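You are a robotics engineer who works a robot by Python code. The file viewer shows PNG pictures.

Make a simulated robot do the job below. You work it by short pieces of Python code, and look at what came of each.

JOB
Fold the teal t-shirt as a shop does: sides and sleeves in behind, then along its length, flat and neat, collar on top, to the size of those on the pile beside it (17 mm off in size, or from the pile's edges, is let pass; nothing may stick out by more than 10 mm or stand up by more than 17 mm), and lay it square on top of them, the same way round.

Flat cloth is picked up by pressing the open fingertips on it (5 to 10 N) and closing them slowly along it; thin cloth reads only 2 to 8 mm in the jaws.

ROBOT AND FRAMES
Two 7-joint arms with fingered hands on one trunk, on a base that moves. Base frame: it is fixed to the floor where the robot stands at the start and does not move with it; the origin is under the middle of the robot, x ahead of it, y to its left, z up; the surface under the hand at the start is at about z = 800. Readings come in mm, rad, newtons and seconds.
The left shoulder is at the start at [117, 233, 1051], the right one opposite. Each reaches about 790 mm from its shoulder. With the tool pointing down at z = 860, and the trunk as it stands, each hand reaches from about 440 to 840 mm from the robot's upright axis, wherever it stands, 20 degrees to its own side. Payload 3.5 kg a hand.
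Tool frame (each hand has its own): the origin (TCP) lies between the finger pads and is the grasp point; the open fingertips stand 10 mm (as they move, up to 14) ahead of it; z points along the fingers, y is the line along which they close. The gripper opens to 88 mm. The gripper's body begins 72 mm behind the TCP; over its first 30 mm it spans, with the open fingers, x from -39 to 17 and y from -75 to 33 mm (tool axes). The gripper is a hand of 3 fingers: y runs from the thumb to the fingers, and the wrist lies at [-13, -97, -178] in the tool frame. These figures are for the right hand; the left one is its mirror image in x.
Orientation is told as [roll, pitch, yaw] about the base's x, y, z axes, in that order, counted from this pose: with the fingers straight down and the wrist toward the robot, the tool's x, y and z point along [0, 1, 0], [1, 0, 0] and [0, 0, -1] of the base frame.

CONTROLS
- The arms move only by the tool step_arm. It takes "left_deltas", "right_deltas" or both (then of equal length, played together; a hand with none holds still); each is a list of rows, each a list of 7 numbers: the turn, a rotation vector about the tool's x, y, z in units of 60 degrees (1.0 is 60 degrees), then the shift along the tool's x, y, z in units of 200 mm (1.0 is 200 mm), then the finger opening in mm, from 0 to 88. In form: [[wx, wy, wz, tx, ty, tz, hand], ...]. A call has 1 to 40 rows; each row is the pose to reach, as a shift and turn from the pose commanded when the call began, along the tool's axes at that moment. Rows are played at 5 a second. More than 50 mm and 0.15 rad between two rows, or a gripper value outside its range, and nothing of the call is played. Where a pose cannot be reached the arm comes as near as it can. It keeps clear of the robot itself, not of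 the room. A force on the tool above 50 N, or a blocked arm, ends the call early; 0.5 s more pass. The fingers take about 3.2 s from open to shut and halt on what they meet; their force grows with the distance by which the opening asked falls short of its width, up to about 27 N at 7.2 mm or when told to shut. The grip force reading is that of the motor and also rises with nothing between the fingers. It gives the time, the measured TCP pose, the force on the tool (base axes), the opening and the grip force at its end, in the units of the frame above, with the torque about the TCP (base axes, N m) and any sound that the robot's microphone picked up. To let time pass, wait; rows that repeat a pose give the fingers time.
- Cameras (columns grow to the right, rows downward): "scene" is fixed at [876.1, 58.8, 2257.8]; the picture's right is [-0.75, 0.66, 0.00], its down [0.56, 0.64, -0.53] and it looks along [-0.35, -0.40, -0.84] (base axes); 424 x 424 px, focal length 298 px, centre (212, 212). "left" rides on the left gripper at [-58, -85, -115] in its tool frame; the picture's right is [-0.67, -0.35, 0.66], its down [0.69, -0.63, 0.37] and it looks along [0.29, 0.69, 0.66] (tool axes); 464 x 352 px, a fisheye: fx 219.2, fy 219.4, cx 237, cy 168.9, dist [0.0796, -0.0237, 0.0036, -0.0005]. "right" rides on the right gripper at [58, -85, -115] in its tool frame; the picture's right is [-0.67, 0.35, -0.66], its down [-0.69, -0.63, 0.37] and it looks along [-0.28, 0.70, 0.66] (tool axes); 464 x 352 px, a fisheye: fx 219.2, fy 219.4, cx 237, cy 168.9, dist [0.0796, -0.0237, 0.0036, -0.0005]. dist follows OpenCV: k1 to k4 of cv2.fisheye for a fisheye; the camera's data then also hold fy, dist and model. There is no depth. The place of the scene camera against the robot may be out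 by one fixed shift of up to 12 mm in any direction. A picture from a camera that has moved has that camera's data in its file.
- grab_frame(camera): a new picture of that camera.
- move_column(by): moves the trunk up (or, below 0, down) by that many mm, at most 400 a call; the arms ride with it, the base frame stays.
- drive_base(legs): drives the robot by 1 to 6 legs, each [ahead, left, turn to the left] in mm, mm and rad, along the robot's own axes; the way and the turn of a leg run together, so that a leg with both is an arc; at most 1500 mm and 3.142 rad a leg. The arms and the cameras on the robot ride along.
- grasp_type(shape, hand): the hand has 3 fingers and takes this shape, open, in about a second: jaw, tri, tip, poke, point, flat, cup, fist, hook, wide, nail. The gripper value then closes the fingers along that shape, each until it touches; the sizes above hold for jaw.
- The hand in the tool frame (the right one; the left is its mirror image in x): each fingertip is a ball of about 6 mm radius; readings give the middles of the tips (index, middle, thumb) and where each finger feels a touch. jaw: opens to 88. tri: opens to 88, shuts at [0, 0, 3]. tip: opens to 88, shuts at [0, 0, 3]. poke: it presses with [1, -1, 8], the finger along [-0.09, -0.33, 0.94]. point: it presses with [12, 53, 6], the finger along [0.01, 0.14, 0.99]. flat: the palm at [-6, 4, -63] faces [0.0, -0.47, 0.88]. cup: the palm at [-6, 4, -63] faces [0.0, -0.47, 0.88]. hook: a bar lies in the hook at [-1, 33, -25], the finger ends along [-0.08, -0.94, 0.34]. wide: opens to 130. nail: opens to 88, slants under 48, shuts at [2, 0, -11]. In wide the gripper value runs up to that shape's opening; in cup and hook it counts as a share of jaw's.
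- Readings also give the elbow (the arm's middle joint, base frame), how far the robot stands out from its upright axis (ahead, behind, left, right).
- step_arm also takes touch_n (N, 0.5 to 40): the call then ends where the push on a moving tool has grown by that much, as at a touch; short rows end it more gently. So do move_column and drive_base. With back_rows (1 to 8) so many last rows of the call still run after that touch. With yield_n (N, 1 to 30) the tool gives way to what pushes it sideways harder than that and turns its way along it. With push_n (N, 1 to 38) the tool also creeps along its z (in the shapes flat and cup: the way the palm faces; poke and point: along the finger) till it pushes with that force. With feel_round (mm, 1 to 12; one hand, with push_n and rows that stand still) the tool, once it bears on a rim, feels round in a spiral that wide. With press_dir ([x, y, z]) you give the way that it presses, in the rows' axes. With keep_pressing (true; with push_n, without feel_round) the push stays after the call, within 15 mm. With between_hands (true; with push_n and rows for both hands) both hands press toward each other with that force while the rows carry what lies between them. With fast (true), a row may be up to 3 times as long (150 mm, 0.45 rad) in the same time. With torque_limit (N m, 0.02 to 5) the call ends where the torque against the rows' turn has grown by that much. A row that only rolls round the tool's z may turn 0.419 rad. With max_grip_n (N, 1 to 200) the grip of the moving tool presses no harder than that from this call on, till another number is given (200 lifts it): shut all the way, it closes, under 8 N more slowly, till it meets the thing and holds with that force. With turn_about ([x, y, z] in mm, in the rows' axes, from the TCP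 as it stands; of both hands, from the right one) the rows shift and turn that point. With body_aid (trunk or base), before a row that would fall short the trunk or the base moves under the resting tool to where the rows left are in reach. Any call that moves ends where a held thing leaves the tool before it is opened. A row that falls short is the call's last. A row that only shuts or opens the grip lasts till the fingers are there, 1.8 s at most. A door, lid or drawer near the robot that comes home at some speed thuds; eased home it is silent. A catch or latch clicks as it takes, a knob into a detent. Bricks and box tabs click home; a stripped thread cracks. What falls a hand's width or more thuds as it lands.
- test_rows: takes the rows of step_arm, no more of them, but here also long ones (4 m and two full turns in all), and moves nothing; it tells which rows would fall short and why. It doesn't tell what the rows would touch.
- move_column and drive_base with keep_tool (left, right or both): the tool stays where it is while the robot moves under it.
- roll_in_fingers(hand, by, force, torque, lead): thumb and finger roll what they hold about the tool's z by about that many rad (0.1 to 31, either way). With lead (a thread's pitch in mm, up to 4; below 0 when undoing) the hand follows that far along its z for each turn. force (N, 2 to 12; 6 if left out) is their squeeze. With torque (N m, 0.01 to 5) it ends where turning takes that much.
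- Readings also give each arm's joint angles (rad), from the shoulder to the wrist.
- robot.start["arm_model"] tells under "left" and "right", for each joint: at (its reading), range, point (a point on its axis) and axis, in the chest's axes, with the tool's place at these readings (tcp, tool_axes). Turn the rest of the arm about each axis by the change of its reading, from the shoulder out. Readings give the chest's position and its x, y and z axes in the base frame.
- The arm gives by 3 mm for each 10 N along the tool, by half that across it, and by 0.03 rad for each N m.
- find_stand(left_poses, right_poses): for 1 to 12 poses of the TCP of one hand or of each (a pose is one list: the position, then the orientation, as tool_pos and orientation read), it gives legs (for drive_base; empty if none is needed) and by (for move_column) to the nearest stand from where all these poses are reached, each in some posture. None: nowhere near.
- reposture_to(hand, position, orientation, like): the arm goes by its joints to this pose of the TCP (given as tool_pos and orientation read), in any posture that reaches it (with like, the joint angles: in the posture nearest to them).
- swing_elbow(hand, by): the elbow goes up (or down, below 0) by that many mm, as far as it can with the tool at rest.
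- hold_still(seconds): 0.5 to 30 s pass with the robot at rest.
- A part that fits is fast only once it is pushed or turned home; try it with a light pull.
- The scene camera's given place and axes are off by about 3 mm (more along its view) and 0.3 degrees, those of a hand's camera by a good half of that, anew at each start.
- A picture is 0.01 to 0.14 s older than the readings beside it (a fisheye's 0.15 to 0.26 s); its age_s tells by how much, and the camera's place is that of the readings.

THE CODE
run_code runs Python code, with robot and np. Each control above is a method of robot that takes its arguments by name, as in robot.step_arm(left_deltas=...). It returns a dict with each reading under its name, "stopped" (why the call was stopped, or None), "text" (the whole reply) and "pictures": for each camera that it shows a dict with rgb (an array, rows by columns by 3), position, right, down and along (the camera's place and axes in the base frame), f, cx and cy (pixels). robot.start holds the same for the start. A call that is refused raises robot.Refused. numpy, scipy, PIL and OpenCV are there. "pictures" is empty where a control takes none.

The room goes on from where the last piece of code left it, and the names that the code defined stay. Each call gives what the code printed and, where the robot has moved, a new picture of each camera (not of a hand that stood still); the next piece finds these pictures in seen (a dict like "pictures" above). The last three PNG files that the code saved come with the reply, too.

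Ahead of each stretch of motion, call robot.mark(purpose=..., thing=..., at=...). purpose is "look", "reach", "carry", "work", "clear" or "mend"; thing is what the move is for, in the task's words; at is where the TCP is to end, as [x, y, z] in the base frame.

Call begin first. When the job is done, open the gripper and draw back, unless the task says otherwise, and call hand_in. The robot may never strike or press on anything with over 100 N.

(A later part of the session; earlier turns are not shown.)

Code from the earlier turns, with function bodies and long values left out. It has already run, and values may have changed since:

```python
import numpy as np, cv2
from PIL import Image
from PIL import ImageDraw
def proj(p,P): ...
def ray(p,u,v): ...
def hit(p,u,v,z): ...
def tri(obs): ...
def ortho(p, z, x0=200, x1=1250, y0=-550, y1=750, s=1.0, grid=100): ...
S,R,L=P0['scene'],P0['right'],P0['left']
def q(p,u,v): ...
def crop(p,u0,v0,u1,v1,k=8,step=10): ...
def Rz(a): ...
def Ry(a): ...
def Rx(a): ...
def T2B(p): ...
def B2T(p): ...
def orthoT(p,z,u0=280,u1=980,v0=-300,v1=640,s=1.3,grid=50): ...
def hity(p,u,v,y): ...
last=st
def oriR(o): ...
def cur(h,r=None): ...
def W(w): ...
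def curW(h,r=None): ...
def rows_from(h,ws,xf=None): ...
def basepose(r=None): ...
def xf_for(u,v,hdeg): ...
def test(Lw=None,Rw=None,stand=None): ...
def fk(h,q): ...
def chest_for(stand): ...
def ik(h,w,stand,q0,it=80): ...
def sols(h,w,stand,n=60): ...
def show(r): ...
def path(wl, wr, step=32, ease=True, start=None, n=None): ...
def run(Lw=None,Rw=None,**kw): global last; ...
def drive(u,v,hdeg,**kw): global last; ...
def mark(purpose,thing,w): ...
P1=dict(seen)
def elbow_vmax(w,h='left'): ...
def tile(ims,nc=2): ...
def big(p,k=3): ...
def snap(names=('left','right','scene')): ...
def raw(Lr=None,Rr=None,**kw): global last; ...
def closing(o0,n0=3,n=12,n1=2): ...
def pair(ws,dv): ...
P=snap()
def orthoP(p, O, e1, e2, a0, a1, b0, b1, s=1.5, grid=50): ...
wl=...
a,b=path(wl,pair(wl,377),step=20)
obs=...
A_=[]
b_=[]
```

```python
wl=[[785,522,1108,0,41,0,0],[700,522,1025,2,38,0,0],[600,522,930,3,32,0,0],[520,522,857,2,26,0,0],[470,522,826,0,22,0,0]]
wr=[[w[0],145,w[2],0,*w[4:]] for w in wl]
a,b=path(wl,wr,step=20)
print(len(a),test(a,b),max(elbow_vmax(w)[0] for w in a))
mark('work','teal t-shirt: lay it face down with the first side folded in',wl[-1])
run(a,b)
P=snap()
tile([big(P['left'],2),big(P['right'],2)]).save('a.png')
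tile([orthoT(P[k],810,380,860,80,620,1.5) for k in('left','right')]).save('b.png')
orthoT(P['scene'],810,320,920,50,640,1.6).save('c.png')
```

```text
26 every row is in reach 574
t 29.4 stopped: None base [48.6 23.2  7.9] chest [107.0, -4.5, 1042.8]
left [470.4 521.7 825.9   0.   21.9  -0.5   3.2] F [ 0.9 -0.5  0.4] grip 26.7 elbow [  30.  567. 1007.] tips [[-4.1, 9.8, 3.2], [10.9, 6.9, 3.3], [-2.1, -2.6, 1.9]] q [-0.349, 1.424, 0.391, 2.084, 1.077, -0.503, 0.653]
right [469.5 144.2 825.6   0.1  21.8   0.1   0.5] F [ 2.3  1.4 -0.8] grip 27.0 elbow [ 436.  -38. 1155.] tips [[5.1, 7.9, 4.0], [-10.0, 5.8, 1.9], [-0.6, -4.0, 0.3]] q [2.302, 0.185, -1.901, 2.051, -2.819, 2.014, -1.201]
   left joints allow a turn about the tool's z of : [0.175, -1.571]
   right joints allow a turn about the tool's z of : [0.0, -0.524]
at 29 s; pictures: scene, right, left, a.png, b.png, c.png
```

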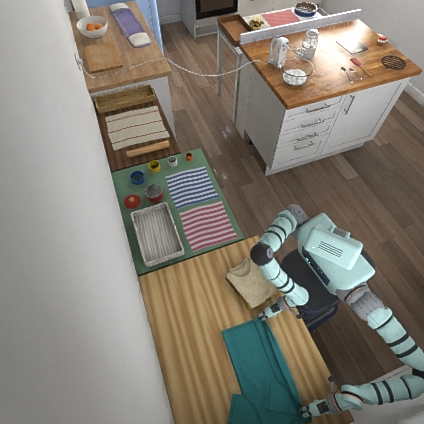

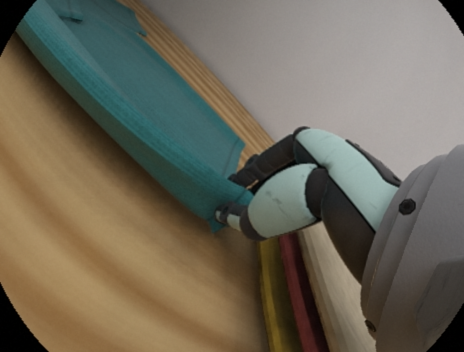

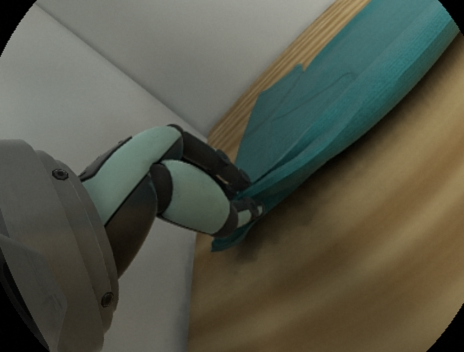

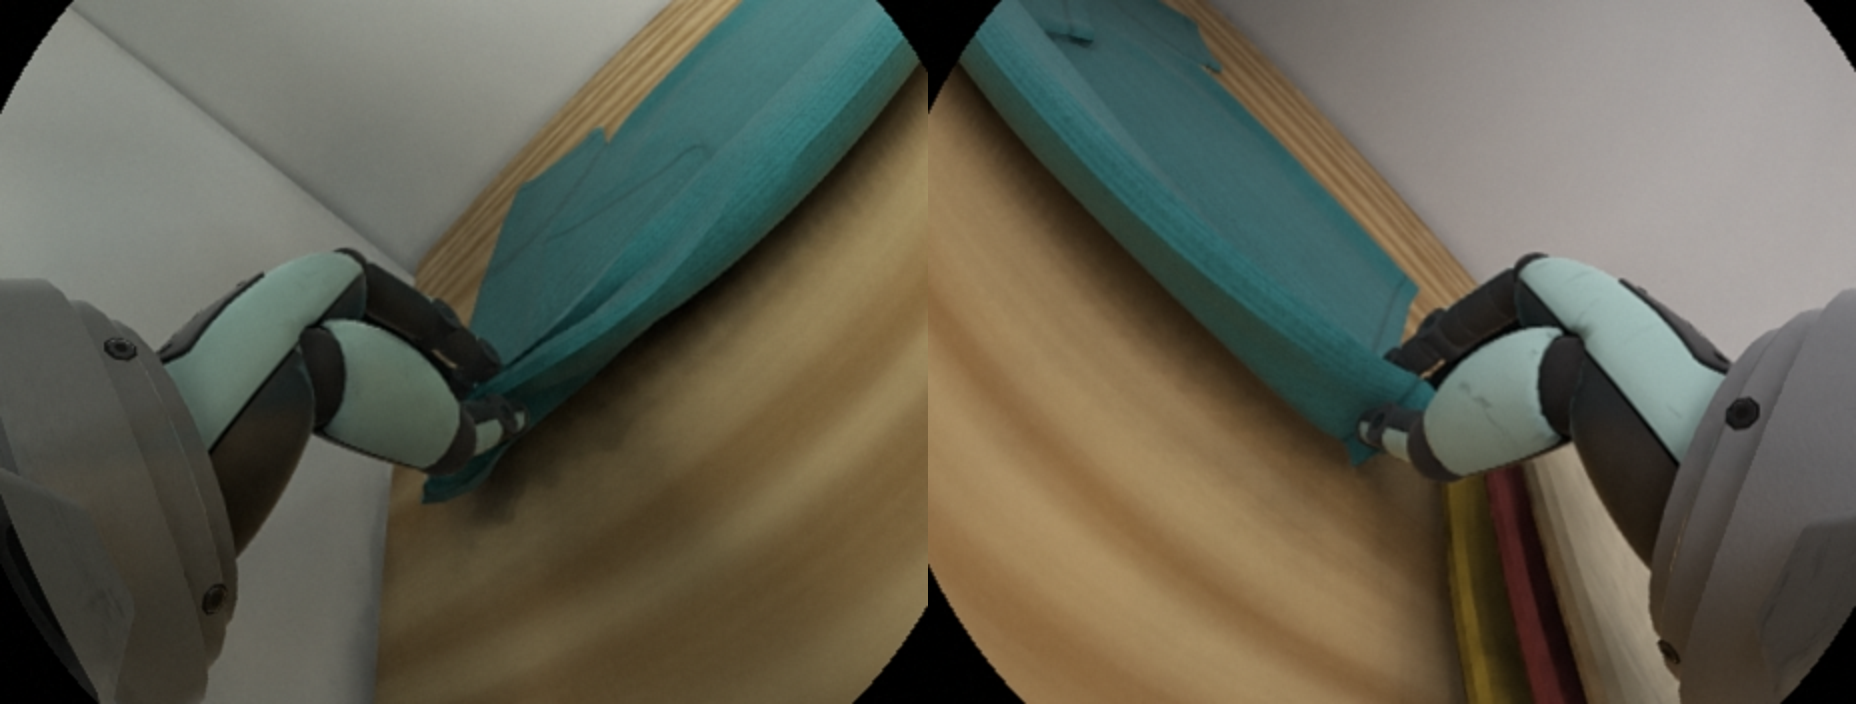

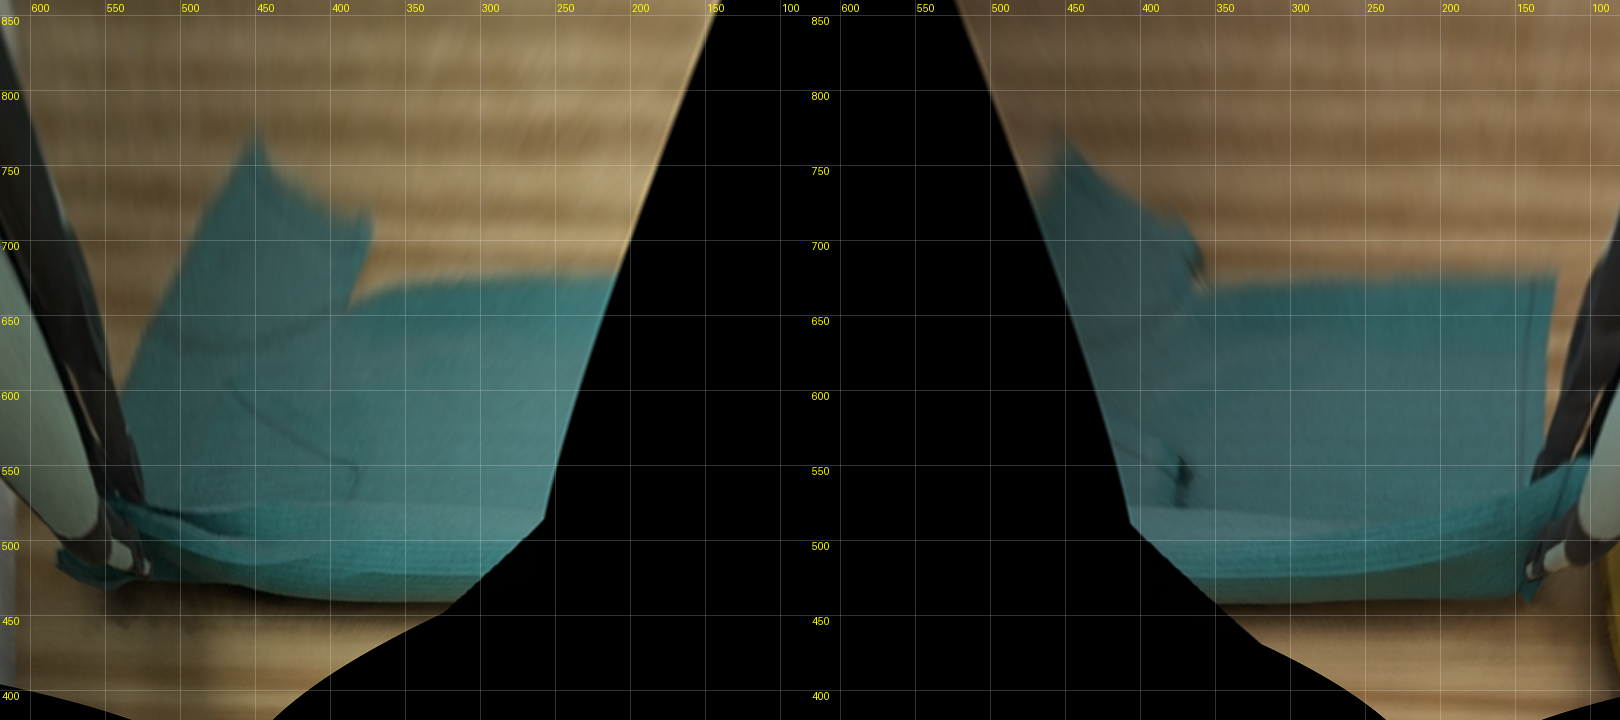

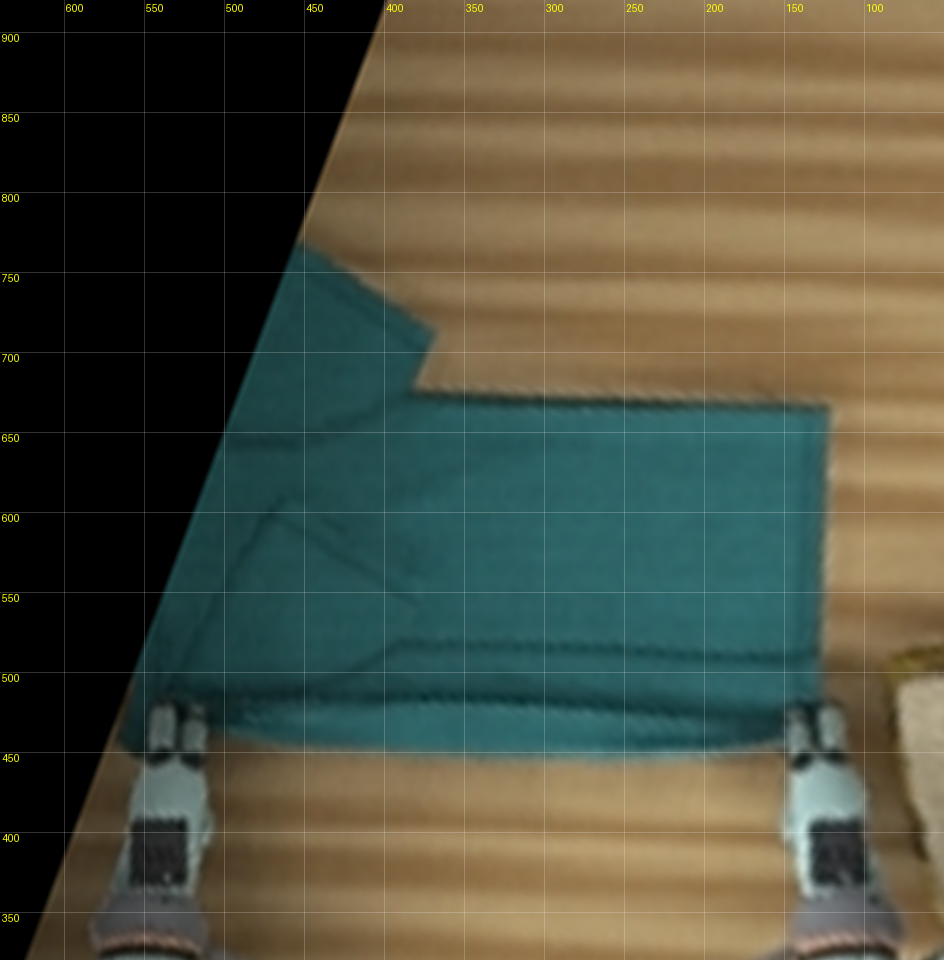

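```python
ts=np.linspace(0,1,9)[1:]
a=np.array([[470-22*t,522,826+3*t,0,22,0,5+45*t] for t in ts]); b=a.copy(); b[:,1]=145
mark('clear','teal t-shirt',[440,522,900])
run(a,b)
P=snap()
tile([big(P['left'],2),big(P['right'],2)]).save('a.png')
orthoT(P['scene'],810,320,920,50,640,1.6).save('c.png')
```

```text
t 31.5 stopped: None base [48.6 23.2  7.9] chest [106.2, -4.2, 1044.2]
left [447.5 522.2 829.1  -0.1  22.   -0.   47.8] F [ 1.3 -1.  -0.9] grip 0.1 elbow [   6.  560. 1009.] tips [[-4.7, 30.8, 4.0], [9.3, 31.0, 3.2], [0.9, -30.9, 2.3]] q [-0.475, 1.377, 0.497, 2.135, 1.093, -0.496, 0.604]
right [453.4 144.9 828.3   0.2  22.2  -0.2  47.8] F [ 2.   0.7 -0.3] grip 0.1 elbow [ 435.  -33. 1149.] tips [[4.9, 31.2, 2.9], [-9.3, 29.5, 3.6], [-1.0, -31.2, 2.2]] q [2.279, 0.162, -1.862, 2.068, -2.868, 2.115, -1.248]
   right hand out of reach, approached as far as the arm can : row 8 (row 8: the arm would meet the robot's body; short by 5.0 mm and 0.0 rad)
   left joints allow a turn about the tool's z of : [0.175, -1.571]
   right joints allow a turn about the tool's z of : [0.0, -0.698]
at 32 s; pictures: scene, right, left, a.png, c.png
```

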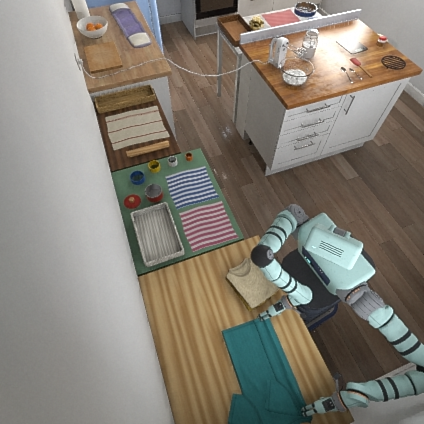

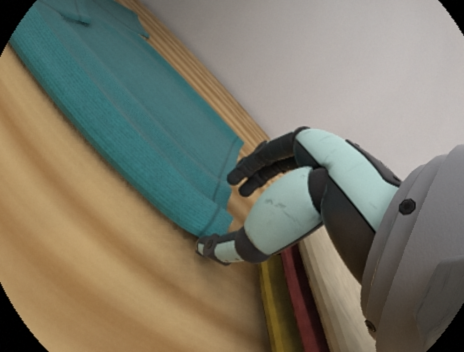

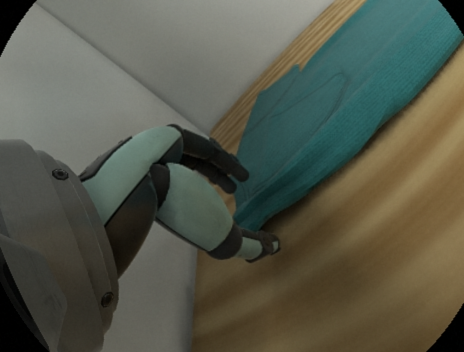

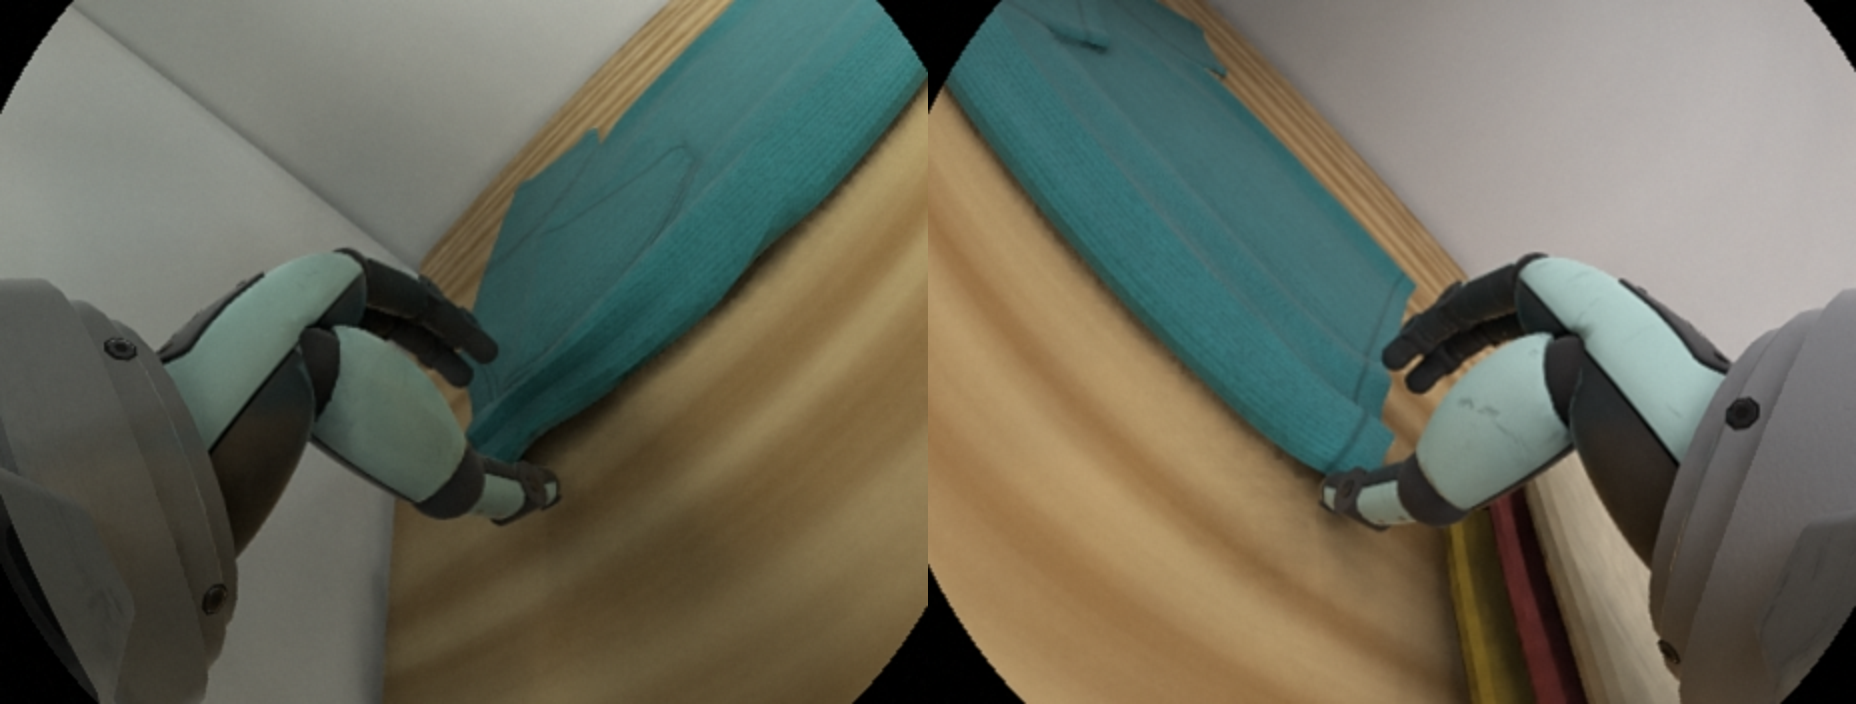

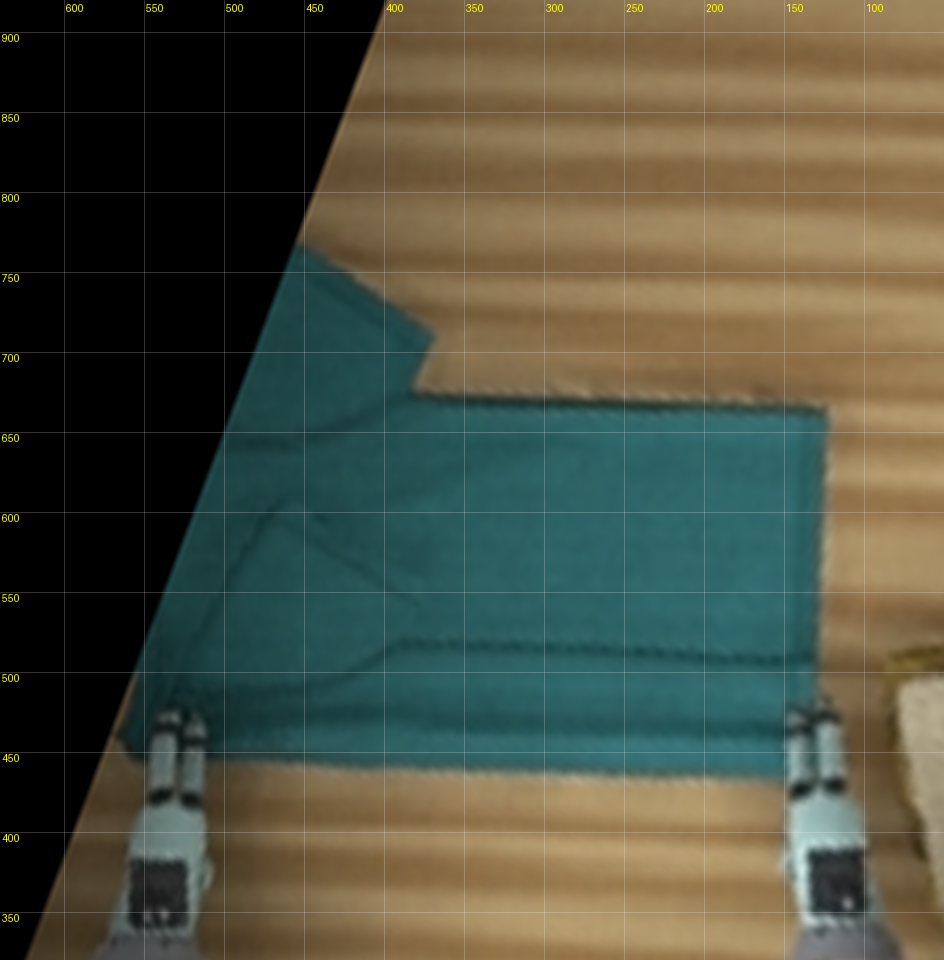

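```python
wl=[[455,521,865,0,17,0,50],[510,495,935,0,8,0,50],[580,470,960,0,0,0,50]]
wr=[[460,145,865,0,17,0,50],[500,145,935,0,8,0,50],[555,145,960,0,0,0,50]]
a,b=path(wl,wr,step=30)
print(len(a),test(a,b),max(elbow_vmax(w)[0] for w in a))
mark('reach','teal t-shirt, far sleeve and far hem corner',[740,425,812])
run(a,b)
P=snap();P2=P
tile([big(P['left'],2),big(P['right'],2)]).save('a.png')
tile([orthoT(P[k],808,380,860,80,620,1.7) for k in('left','right')]).save('b.png')
orthoT(P['scene'],808,320,920,50,640,1.6).save('c.png')
```

```text
10 every row is in reach 574
t 34.0 stopped: None base [48.6 23.2  7.9] chest [107.7, -5.4, 1042.8]
left [581.2 469.6 959.7  -0.1   0.1   0.2  49.5] F [-1.  -0.2  0.1] grip 0.0 elbow [ 198.  518. 1182.] tips [[-4.1, 31.1, 2.1], [9.3, 31.0, 3.2], [-0.1, -31.9, 1.5]] q [-0.606, 2.264, 0.831, 1.604, 2.112, -0.871, 0.552]
right [555.6 144.5 960.1   0.1   0.1  -0.1  49.8] F [-0.3 -0.7  0.6] grip 0.1 elbow [ 451. -149. 1210.] tips [[4.4, 31.0, 4.1], [-9.2, 30.8, 2.4], [0.0, -31.5, 2.7]] q [2.353, 0.599, -1.644, 1.751, -2.218, 1.658, -1.829]
   left joints allow a turn about the tool's z of : [0.873, -1.396]
   right joints allow a turn about the tool's z of : [1.222, -1.047]
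at 34 s; pictures: scene, right, left, a.png, b.png, c.png
```

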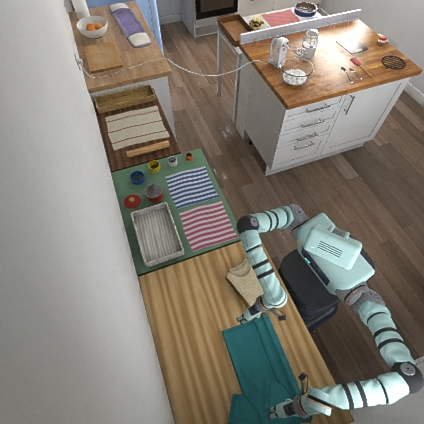

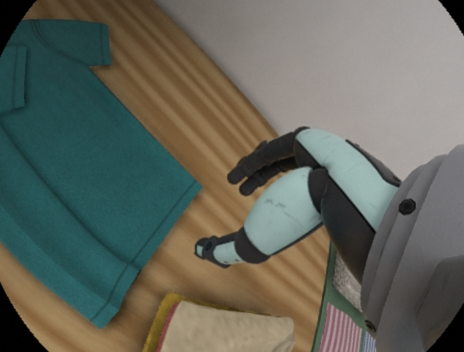

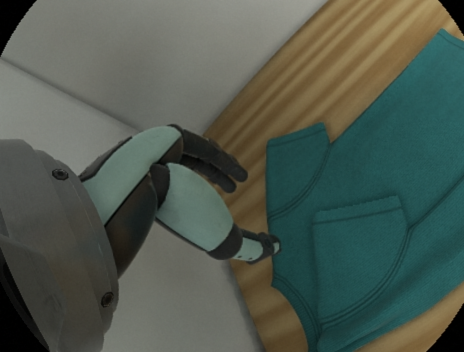

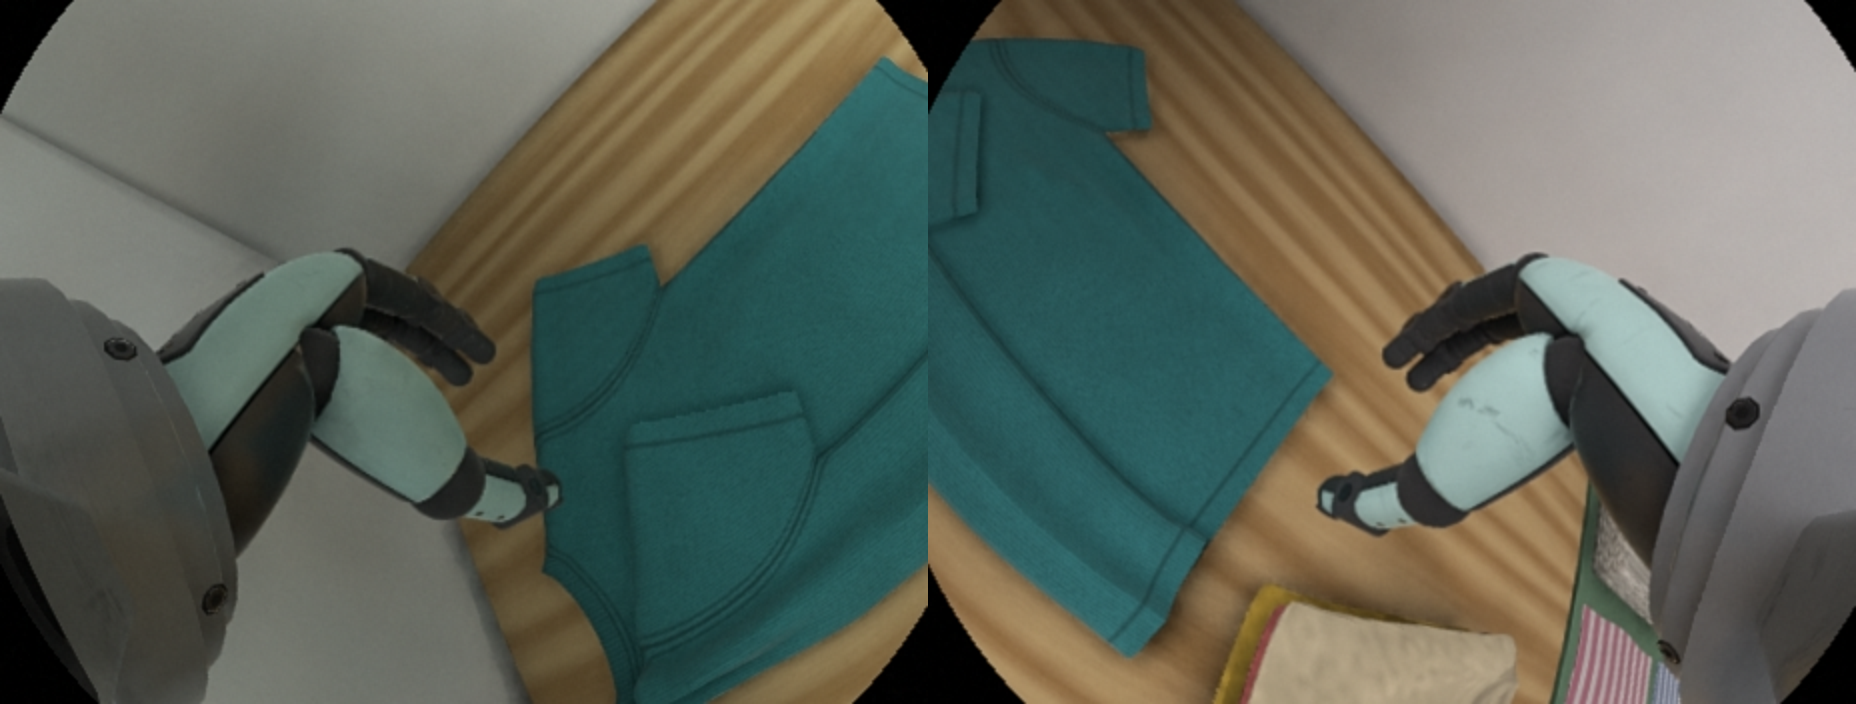

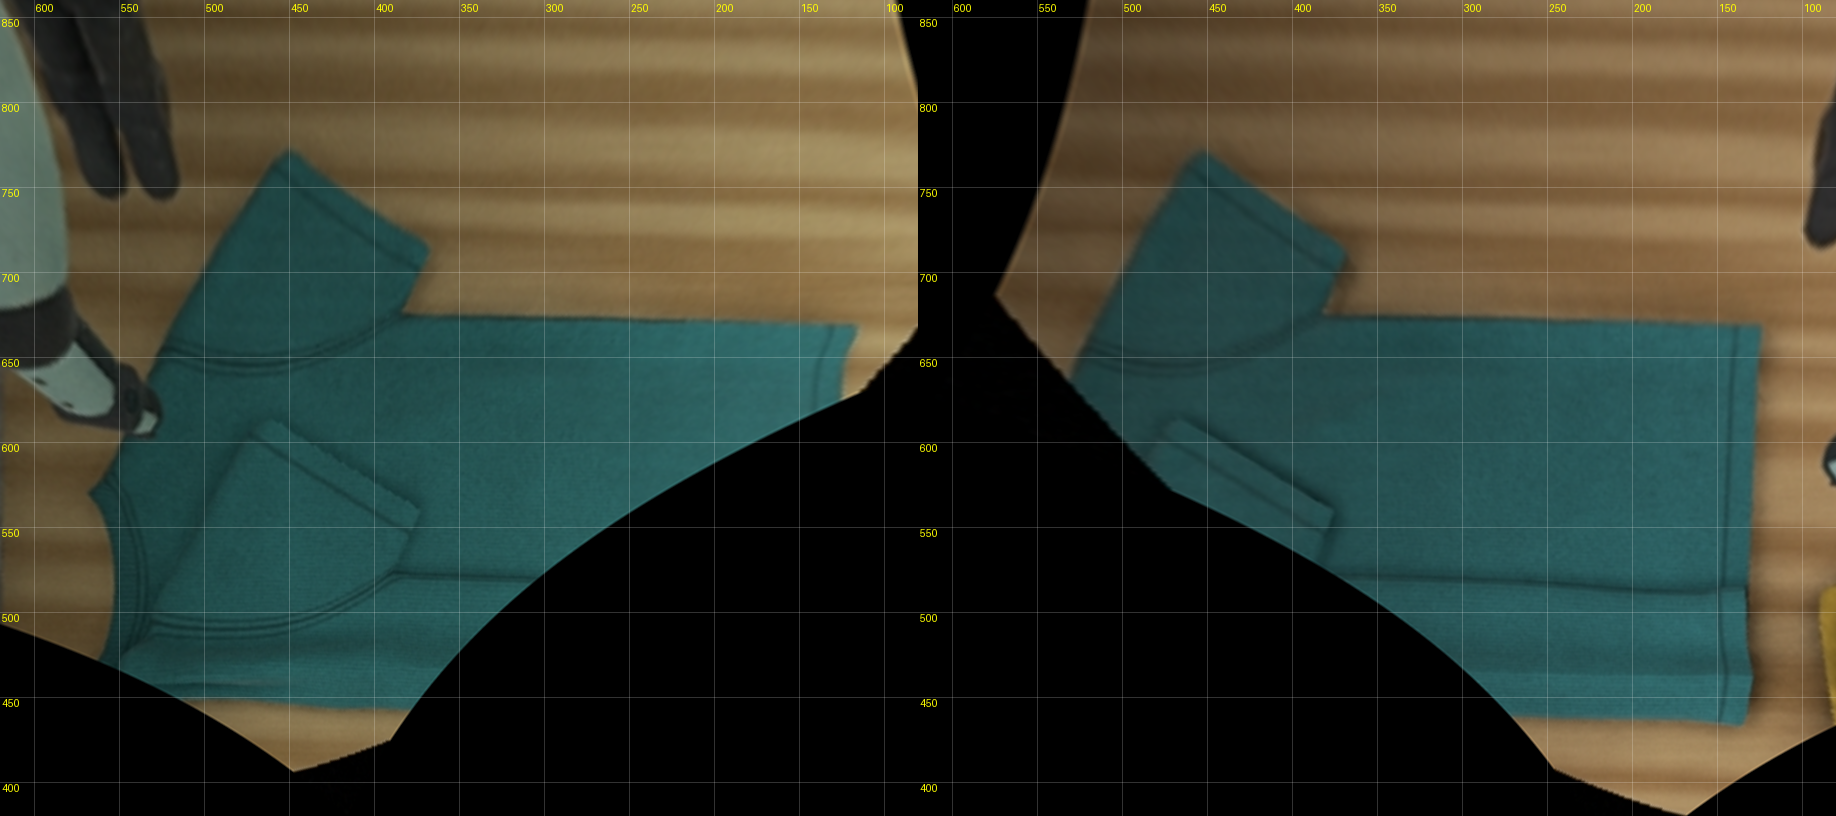

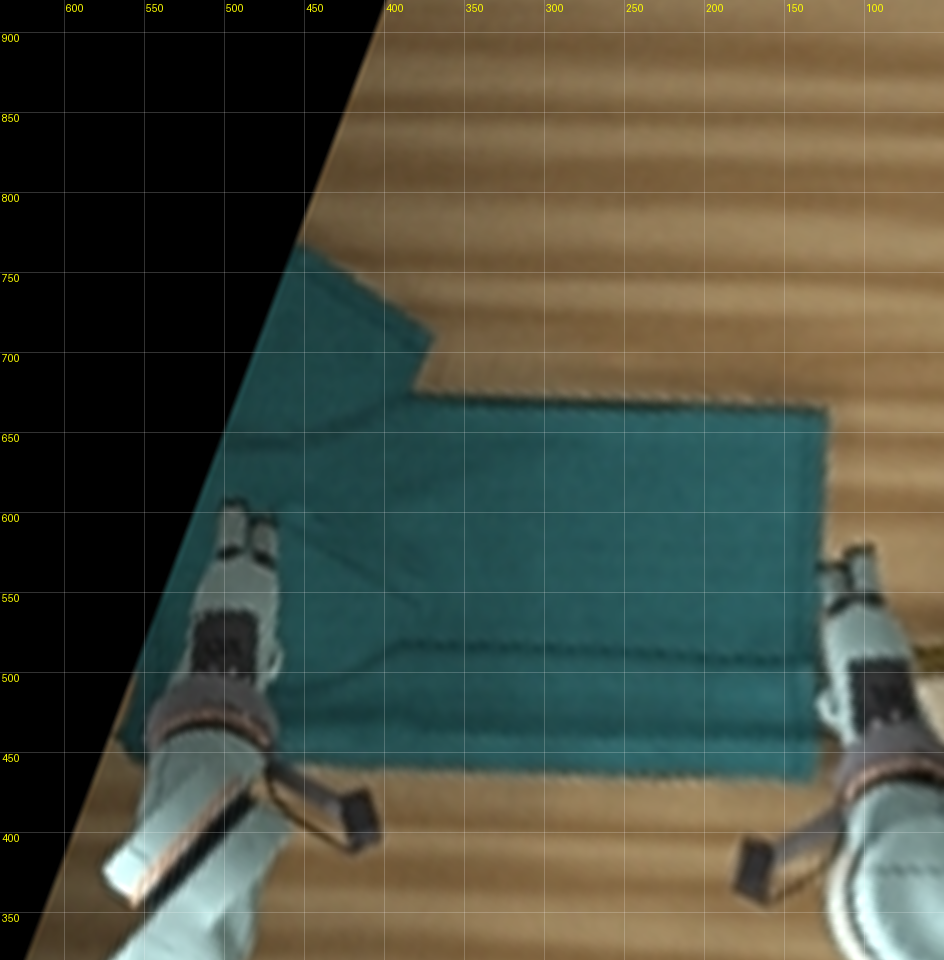

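```python
Pr=r_prev=None
crop(P2['right'],80,240,180,345,10).save('a.png')
crop(P2['left'],250,230,420,352,7).save('b.png')
def hitv(p,u,v,vv):
    d=B2T(ray(p,u,v));o=B2T(p['position']);return o+d*(vv-o[1])/d[1]
for uv in [(118.5,311),(101,328.5),(138.5,270),(202,188)]:
    print(uv,hitv(P2['right'],*uv,136),B2T(hit(P2['right'],*uv,808)))
def triT(obs):
    X,e=tri(obs);return B2T(X),e
print('hem corner',triT([(P2['right'],202,188),(P2['left'],442,28.5)]))
print('sleeve tip',triT([(P2['right'],107.5,23.5),(P2['left'],267.5,140.5)]))
print('sleeve low',triT([(P2['right'],111,64.5),(P2['left'],324,122.5)]))
print('flap sleeve low',triT([(P2['right'],24,106),(P2['left'],398,195.5)]))
print('flap sleeve tip',triT([(P2['right'],25.5,46),(P2['left'],315,211)]))
print('armpit',triT([(P2['right'],89.5,66.5),(P2['left'],331,143.5)]))
```

```text
(118.5, 311) [462.3 136.  834.9] [461.5 128.5 808. ]
(101, 328.5) [434.9 136.  812.8] [434.3 134.8 808. ]
(138.5, 270) [512.9 136.  814.6] [514.  134.3 808. ]
(202, 188) [634.6 136.  850.7] [666.  123.2 808. ]
hem corner (array([661.5, 125.1, 814.8]), [array([ 0.2, -0.2]), array([0.2, 0.2])])
sleeve tip (array([767.2, 450.8, 813.2]), [array([-0.4,  0.3]), array([-0.4, -0.4])])
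sleeve low (array([710.7, 366.8, 808.2]), [array([-0.1,  0.1]), array([-0.1, -0.1])])
flap sleeve low (array([558.2, 373.1, 810.6]), [array([-0.1,  0.1]), array([-0.1, -0.1])])
flap sleeve tip (array([609.9, 458.9, 818.1]), [array([ 0.4, -0.3]), array([0.4, 0.5])])
armpit (array([678.9, 383. , 803.5]), [array([-0.5,  0.4]), array([-0.4, -0.5])])
at 34 s; pictures: a.png, b.png
```

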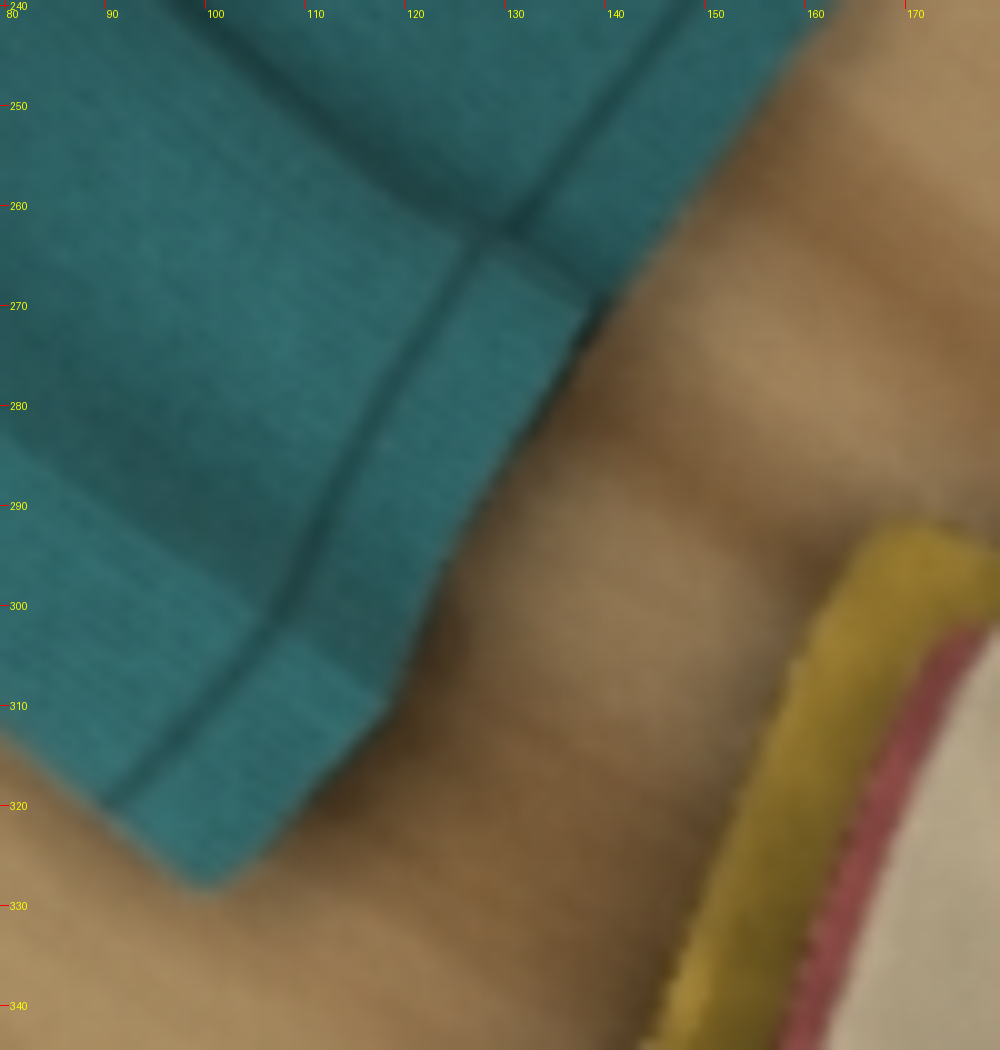

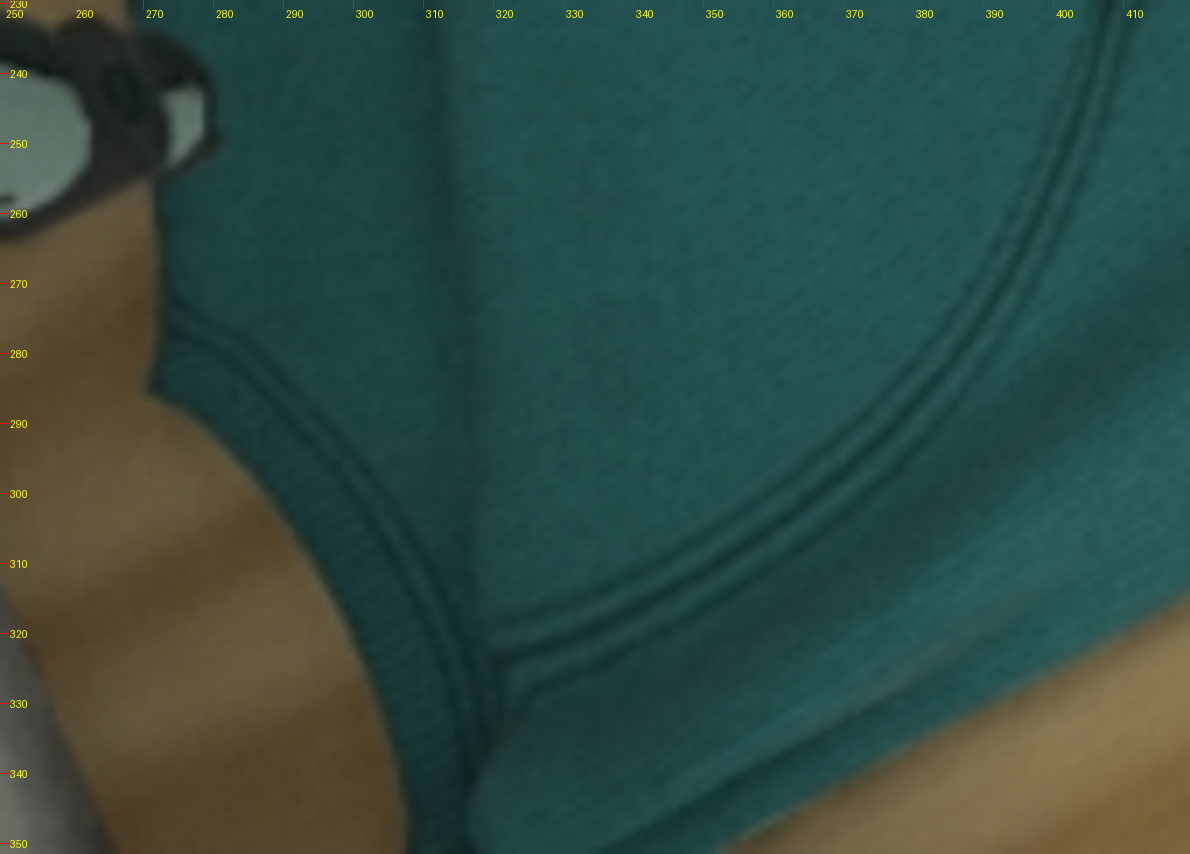

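```python
def cam_at(h,w):
    p0,Rc=cur(h); ref=P2[h] if False else robot.grab_frame(camera=h)['pictures'][h]
    p,Rm=W(w); c=dict(ref); c['position']=p+Rm@Rc.T@(ref['position']-p0)
    for k in('right','down','along'): c[k]=Rm@Rc.T@ref[k]
    return c
cR=cam_at('right',[453.4,144.9,828.3,0.2,22.2,-0.2,0])
print('peak',triT([(P2['right'],117.5,310.5),(cR,233.3,218.5)]))
print('peak seam',triT([(P2['right'],106.5,301.5),(cR,218.5,206)]))
print('flap corner',triT([(P2['right'],138.5,270),(cR,232.5,186)]))
print('flap seam',triT([(P2['right'],128.5,263),(cR,221.5,180)]))
print('far hem corner',triT([(P2['right'],202,188),(cR,243,142.5)]))
```

```text
peak (array([461.6, 132.7, 820.9]), [array([0.4, 0.4]), array([-0.6, -0.5])])
peak seam (array([463.3, 147.4, 819.2]), [array([0.3, 0.3]), array([-0.4, -0.4])])
flap corner (array([512.4, 135.5, 815.9]), [array([0.5, 0.6]), array([-0.7, -0.6])])
flap seam (array([512.6, 147.9, 812.1]), [array([1. , 1.1]), array([-1.3, -1.2])])
far hem corner (array([663. , 125.5, 812.2]), [array([-0.4, -0.5]), array([0.5, 0.4])])
at 34 s; pictures: none, as the robot has not moved
```

```python
wl=[[690,440,900,-26,0,0,38],[721,433,842,-34,0,0,36]]
wr=[[635,146,900,0,0,0,36],[655,146,842,0,0,0,32]]
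a,b=path(wl,wr,step=28)
print(len(a),test(a,b),max(elbow_vmax(w)[0] for w in a))
fl=[[707,442,810,-34,0,0,0],[675,448,862,-22,3,0,0],[625,452,895,4,8,0,0],[570,456,885,30,12,0,0],[545,457,832,42,15,0,0]]
fr=[[640,146,810,0,0,0,0],[622,147,840,1,3,0,0],[595,148,862,4,8,0,0],[570,150,856,7,12,0,0],[566,151,825,8,15,0,0]]
print(test(list(a)+fl,list(b)+fr),[elbow_vmax(w) for w in fl])
run(a,b)
P=snap()
tile([big(P['left'],2),big(P['right'],2)]).save('a.png')
tile([orthoT(P['left'],808,560,820,300,560,3),orthoT(P['right'],808,500,760,80,340,3)]).save('b.png')
```

```text
10 left hand would fall short: row 5, 6, 7, 8, 9, 10 (row 5: joint 1, 2 at its end (1 is at the shoulder); short by 12.0 mm and 0.035 rad; another posture of the arm reaches the last pose; with body_aid the robot looks for a place from which the rows are in reach) 557
left hand would fall short: row 5, 6, 7, 8, 9, 10, 11, 12 (row 5: joint 1, 2 at its end (1 is at the shoulder); short by 12.0 mm and 0.035 rad; another posture of the arm reaches the last pose; with body_aid the robot looks for a place from which the rows are in reach) [(475, 507), (524, 500), (555, 457), (562, 401), (559, 373)]
t 35.5 stopped: None base [48.6 23.2  7.9] chest [107.7, -5.4, 1043.8]
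left [664.5 446.3 921.7 -20.   -0.    0.   39. ] F [ 1.6  0.1 -0.1] grip 0.0 elbow [ 286.  483. 1131.] tips [[-5.0, 24.2, 2.0], [8.4, 26.1, 3.0], [-0.3, -25.4, 2.5]] q [-1.15, 2.548, 1.311, 1.068, 2.489, -0.951, -0.136]
right [623.8 146.  915.2   0.1   0.1   0.1  38.8] F [ 0.7 -0.1  0.7] grip 0.2 elbow [ 472. -143. 1166.] tips [[5.2, 24.9, 3.5], [-9.4, 24.9, 3.1], [0.0, -26.1, 1.6]] q [2.204, 0.552, -1.682, 1.543, -2.278, 1.531, -1.908]
   left hand out of reach, approached as far as the arm can : row 5 (row 5: joint 1, 2 at its end (1 is at the shoulder); short by 12.0 mm and 0.035 rad)
   left joints allow a turn about the tool's z of : [0.0, -0.698]
   right joints allow a turn about the tool's z of : [0.873, -1.047]
at 35 s; pictures: scene, right, left, a.png, b.png
```

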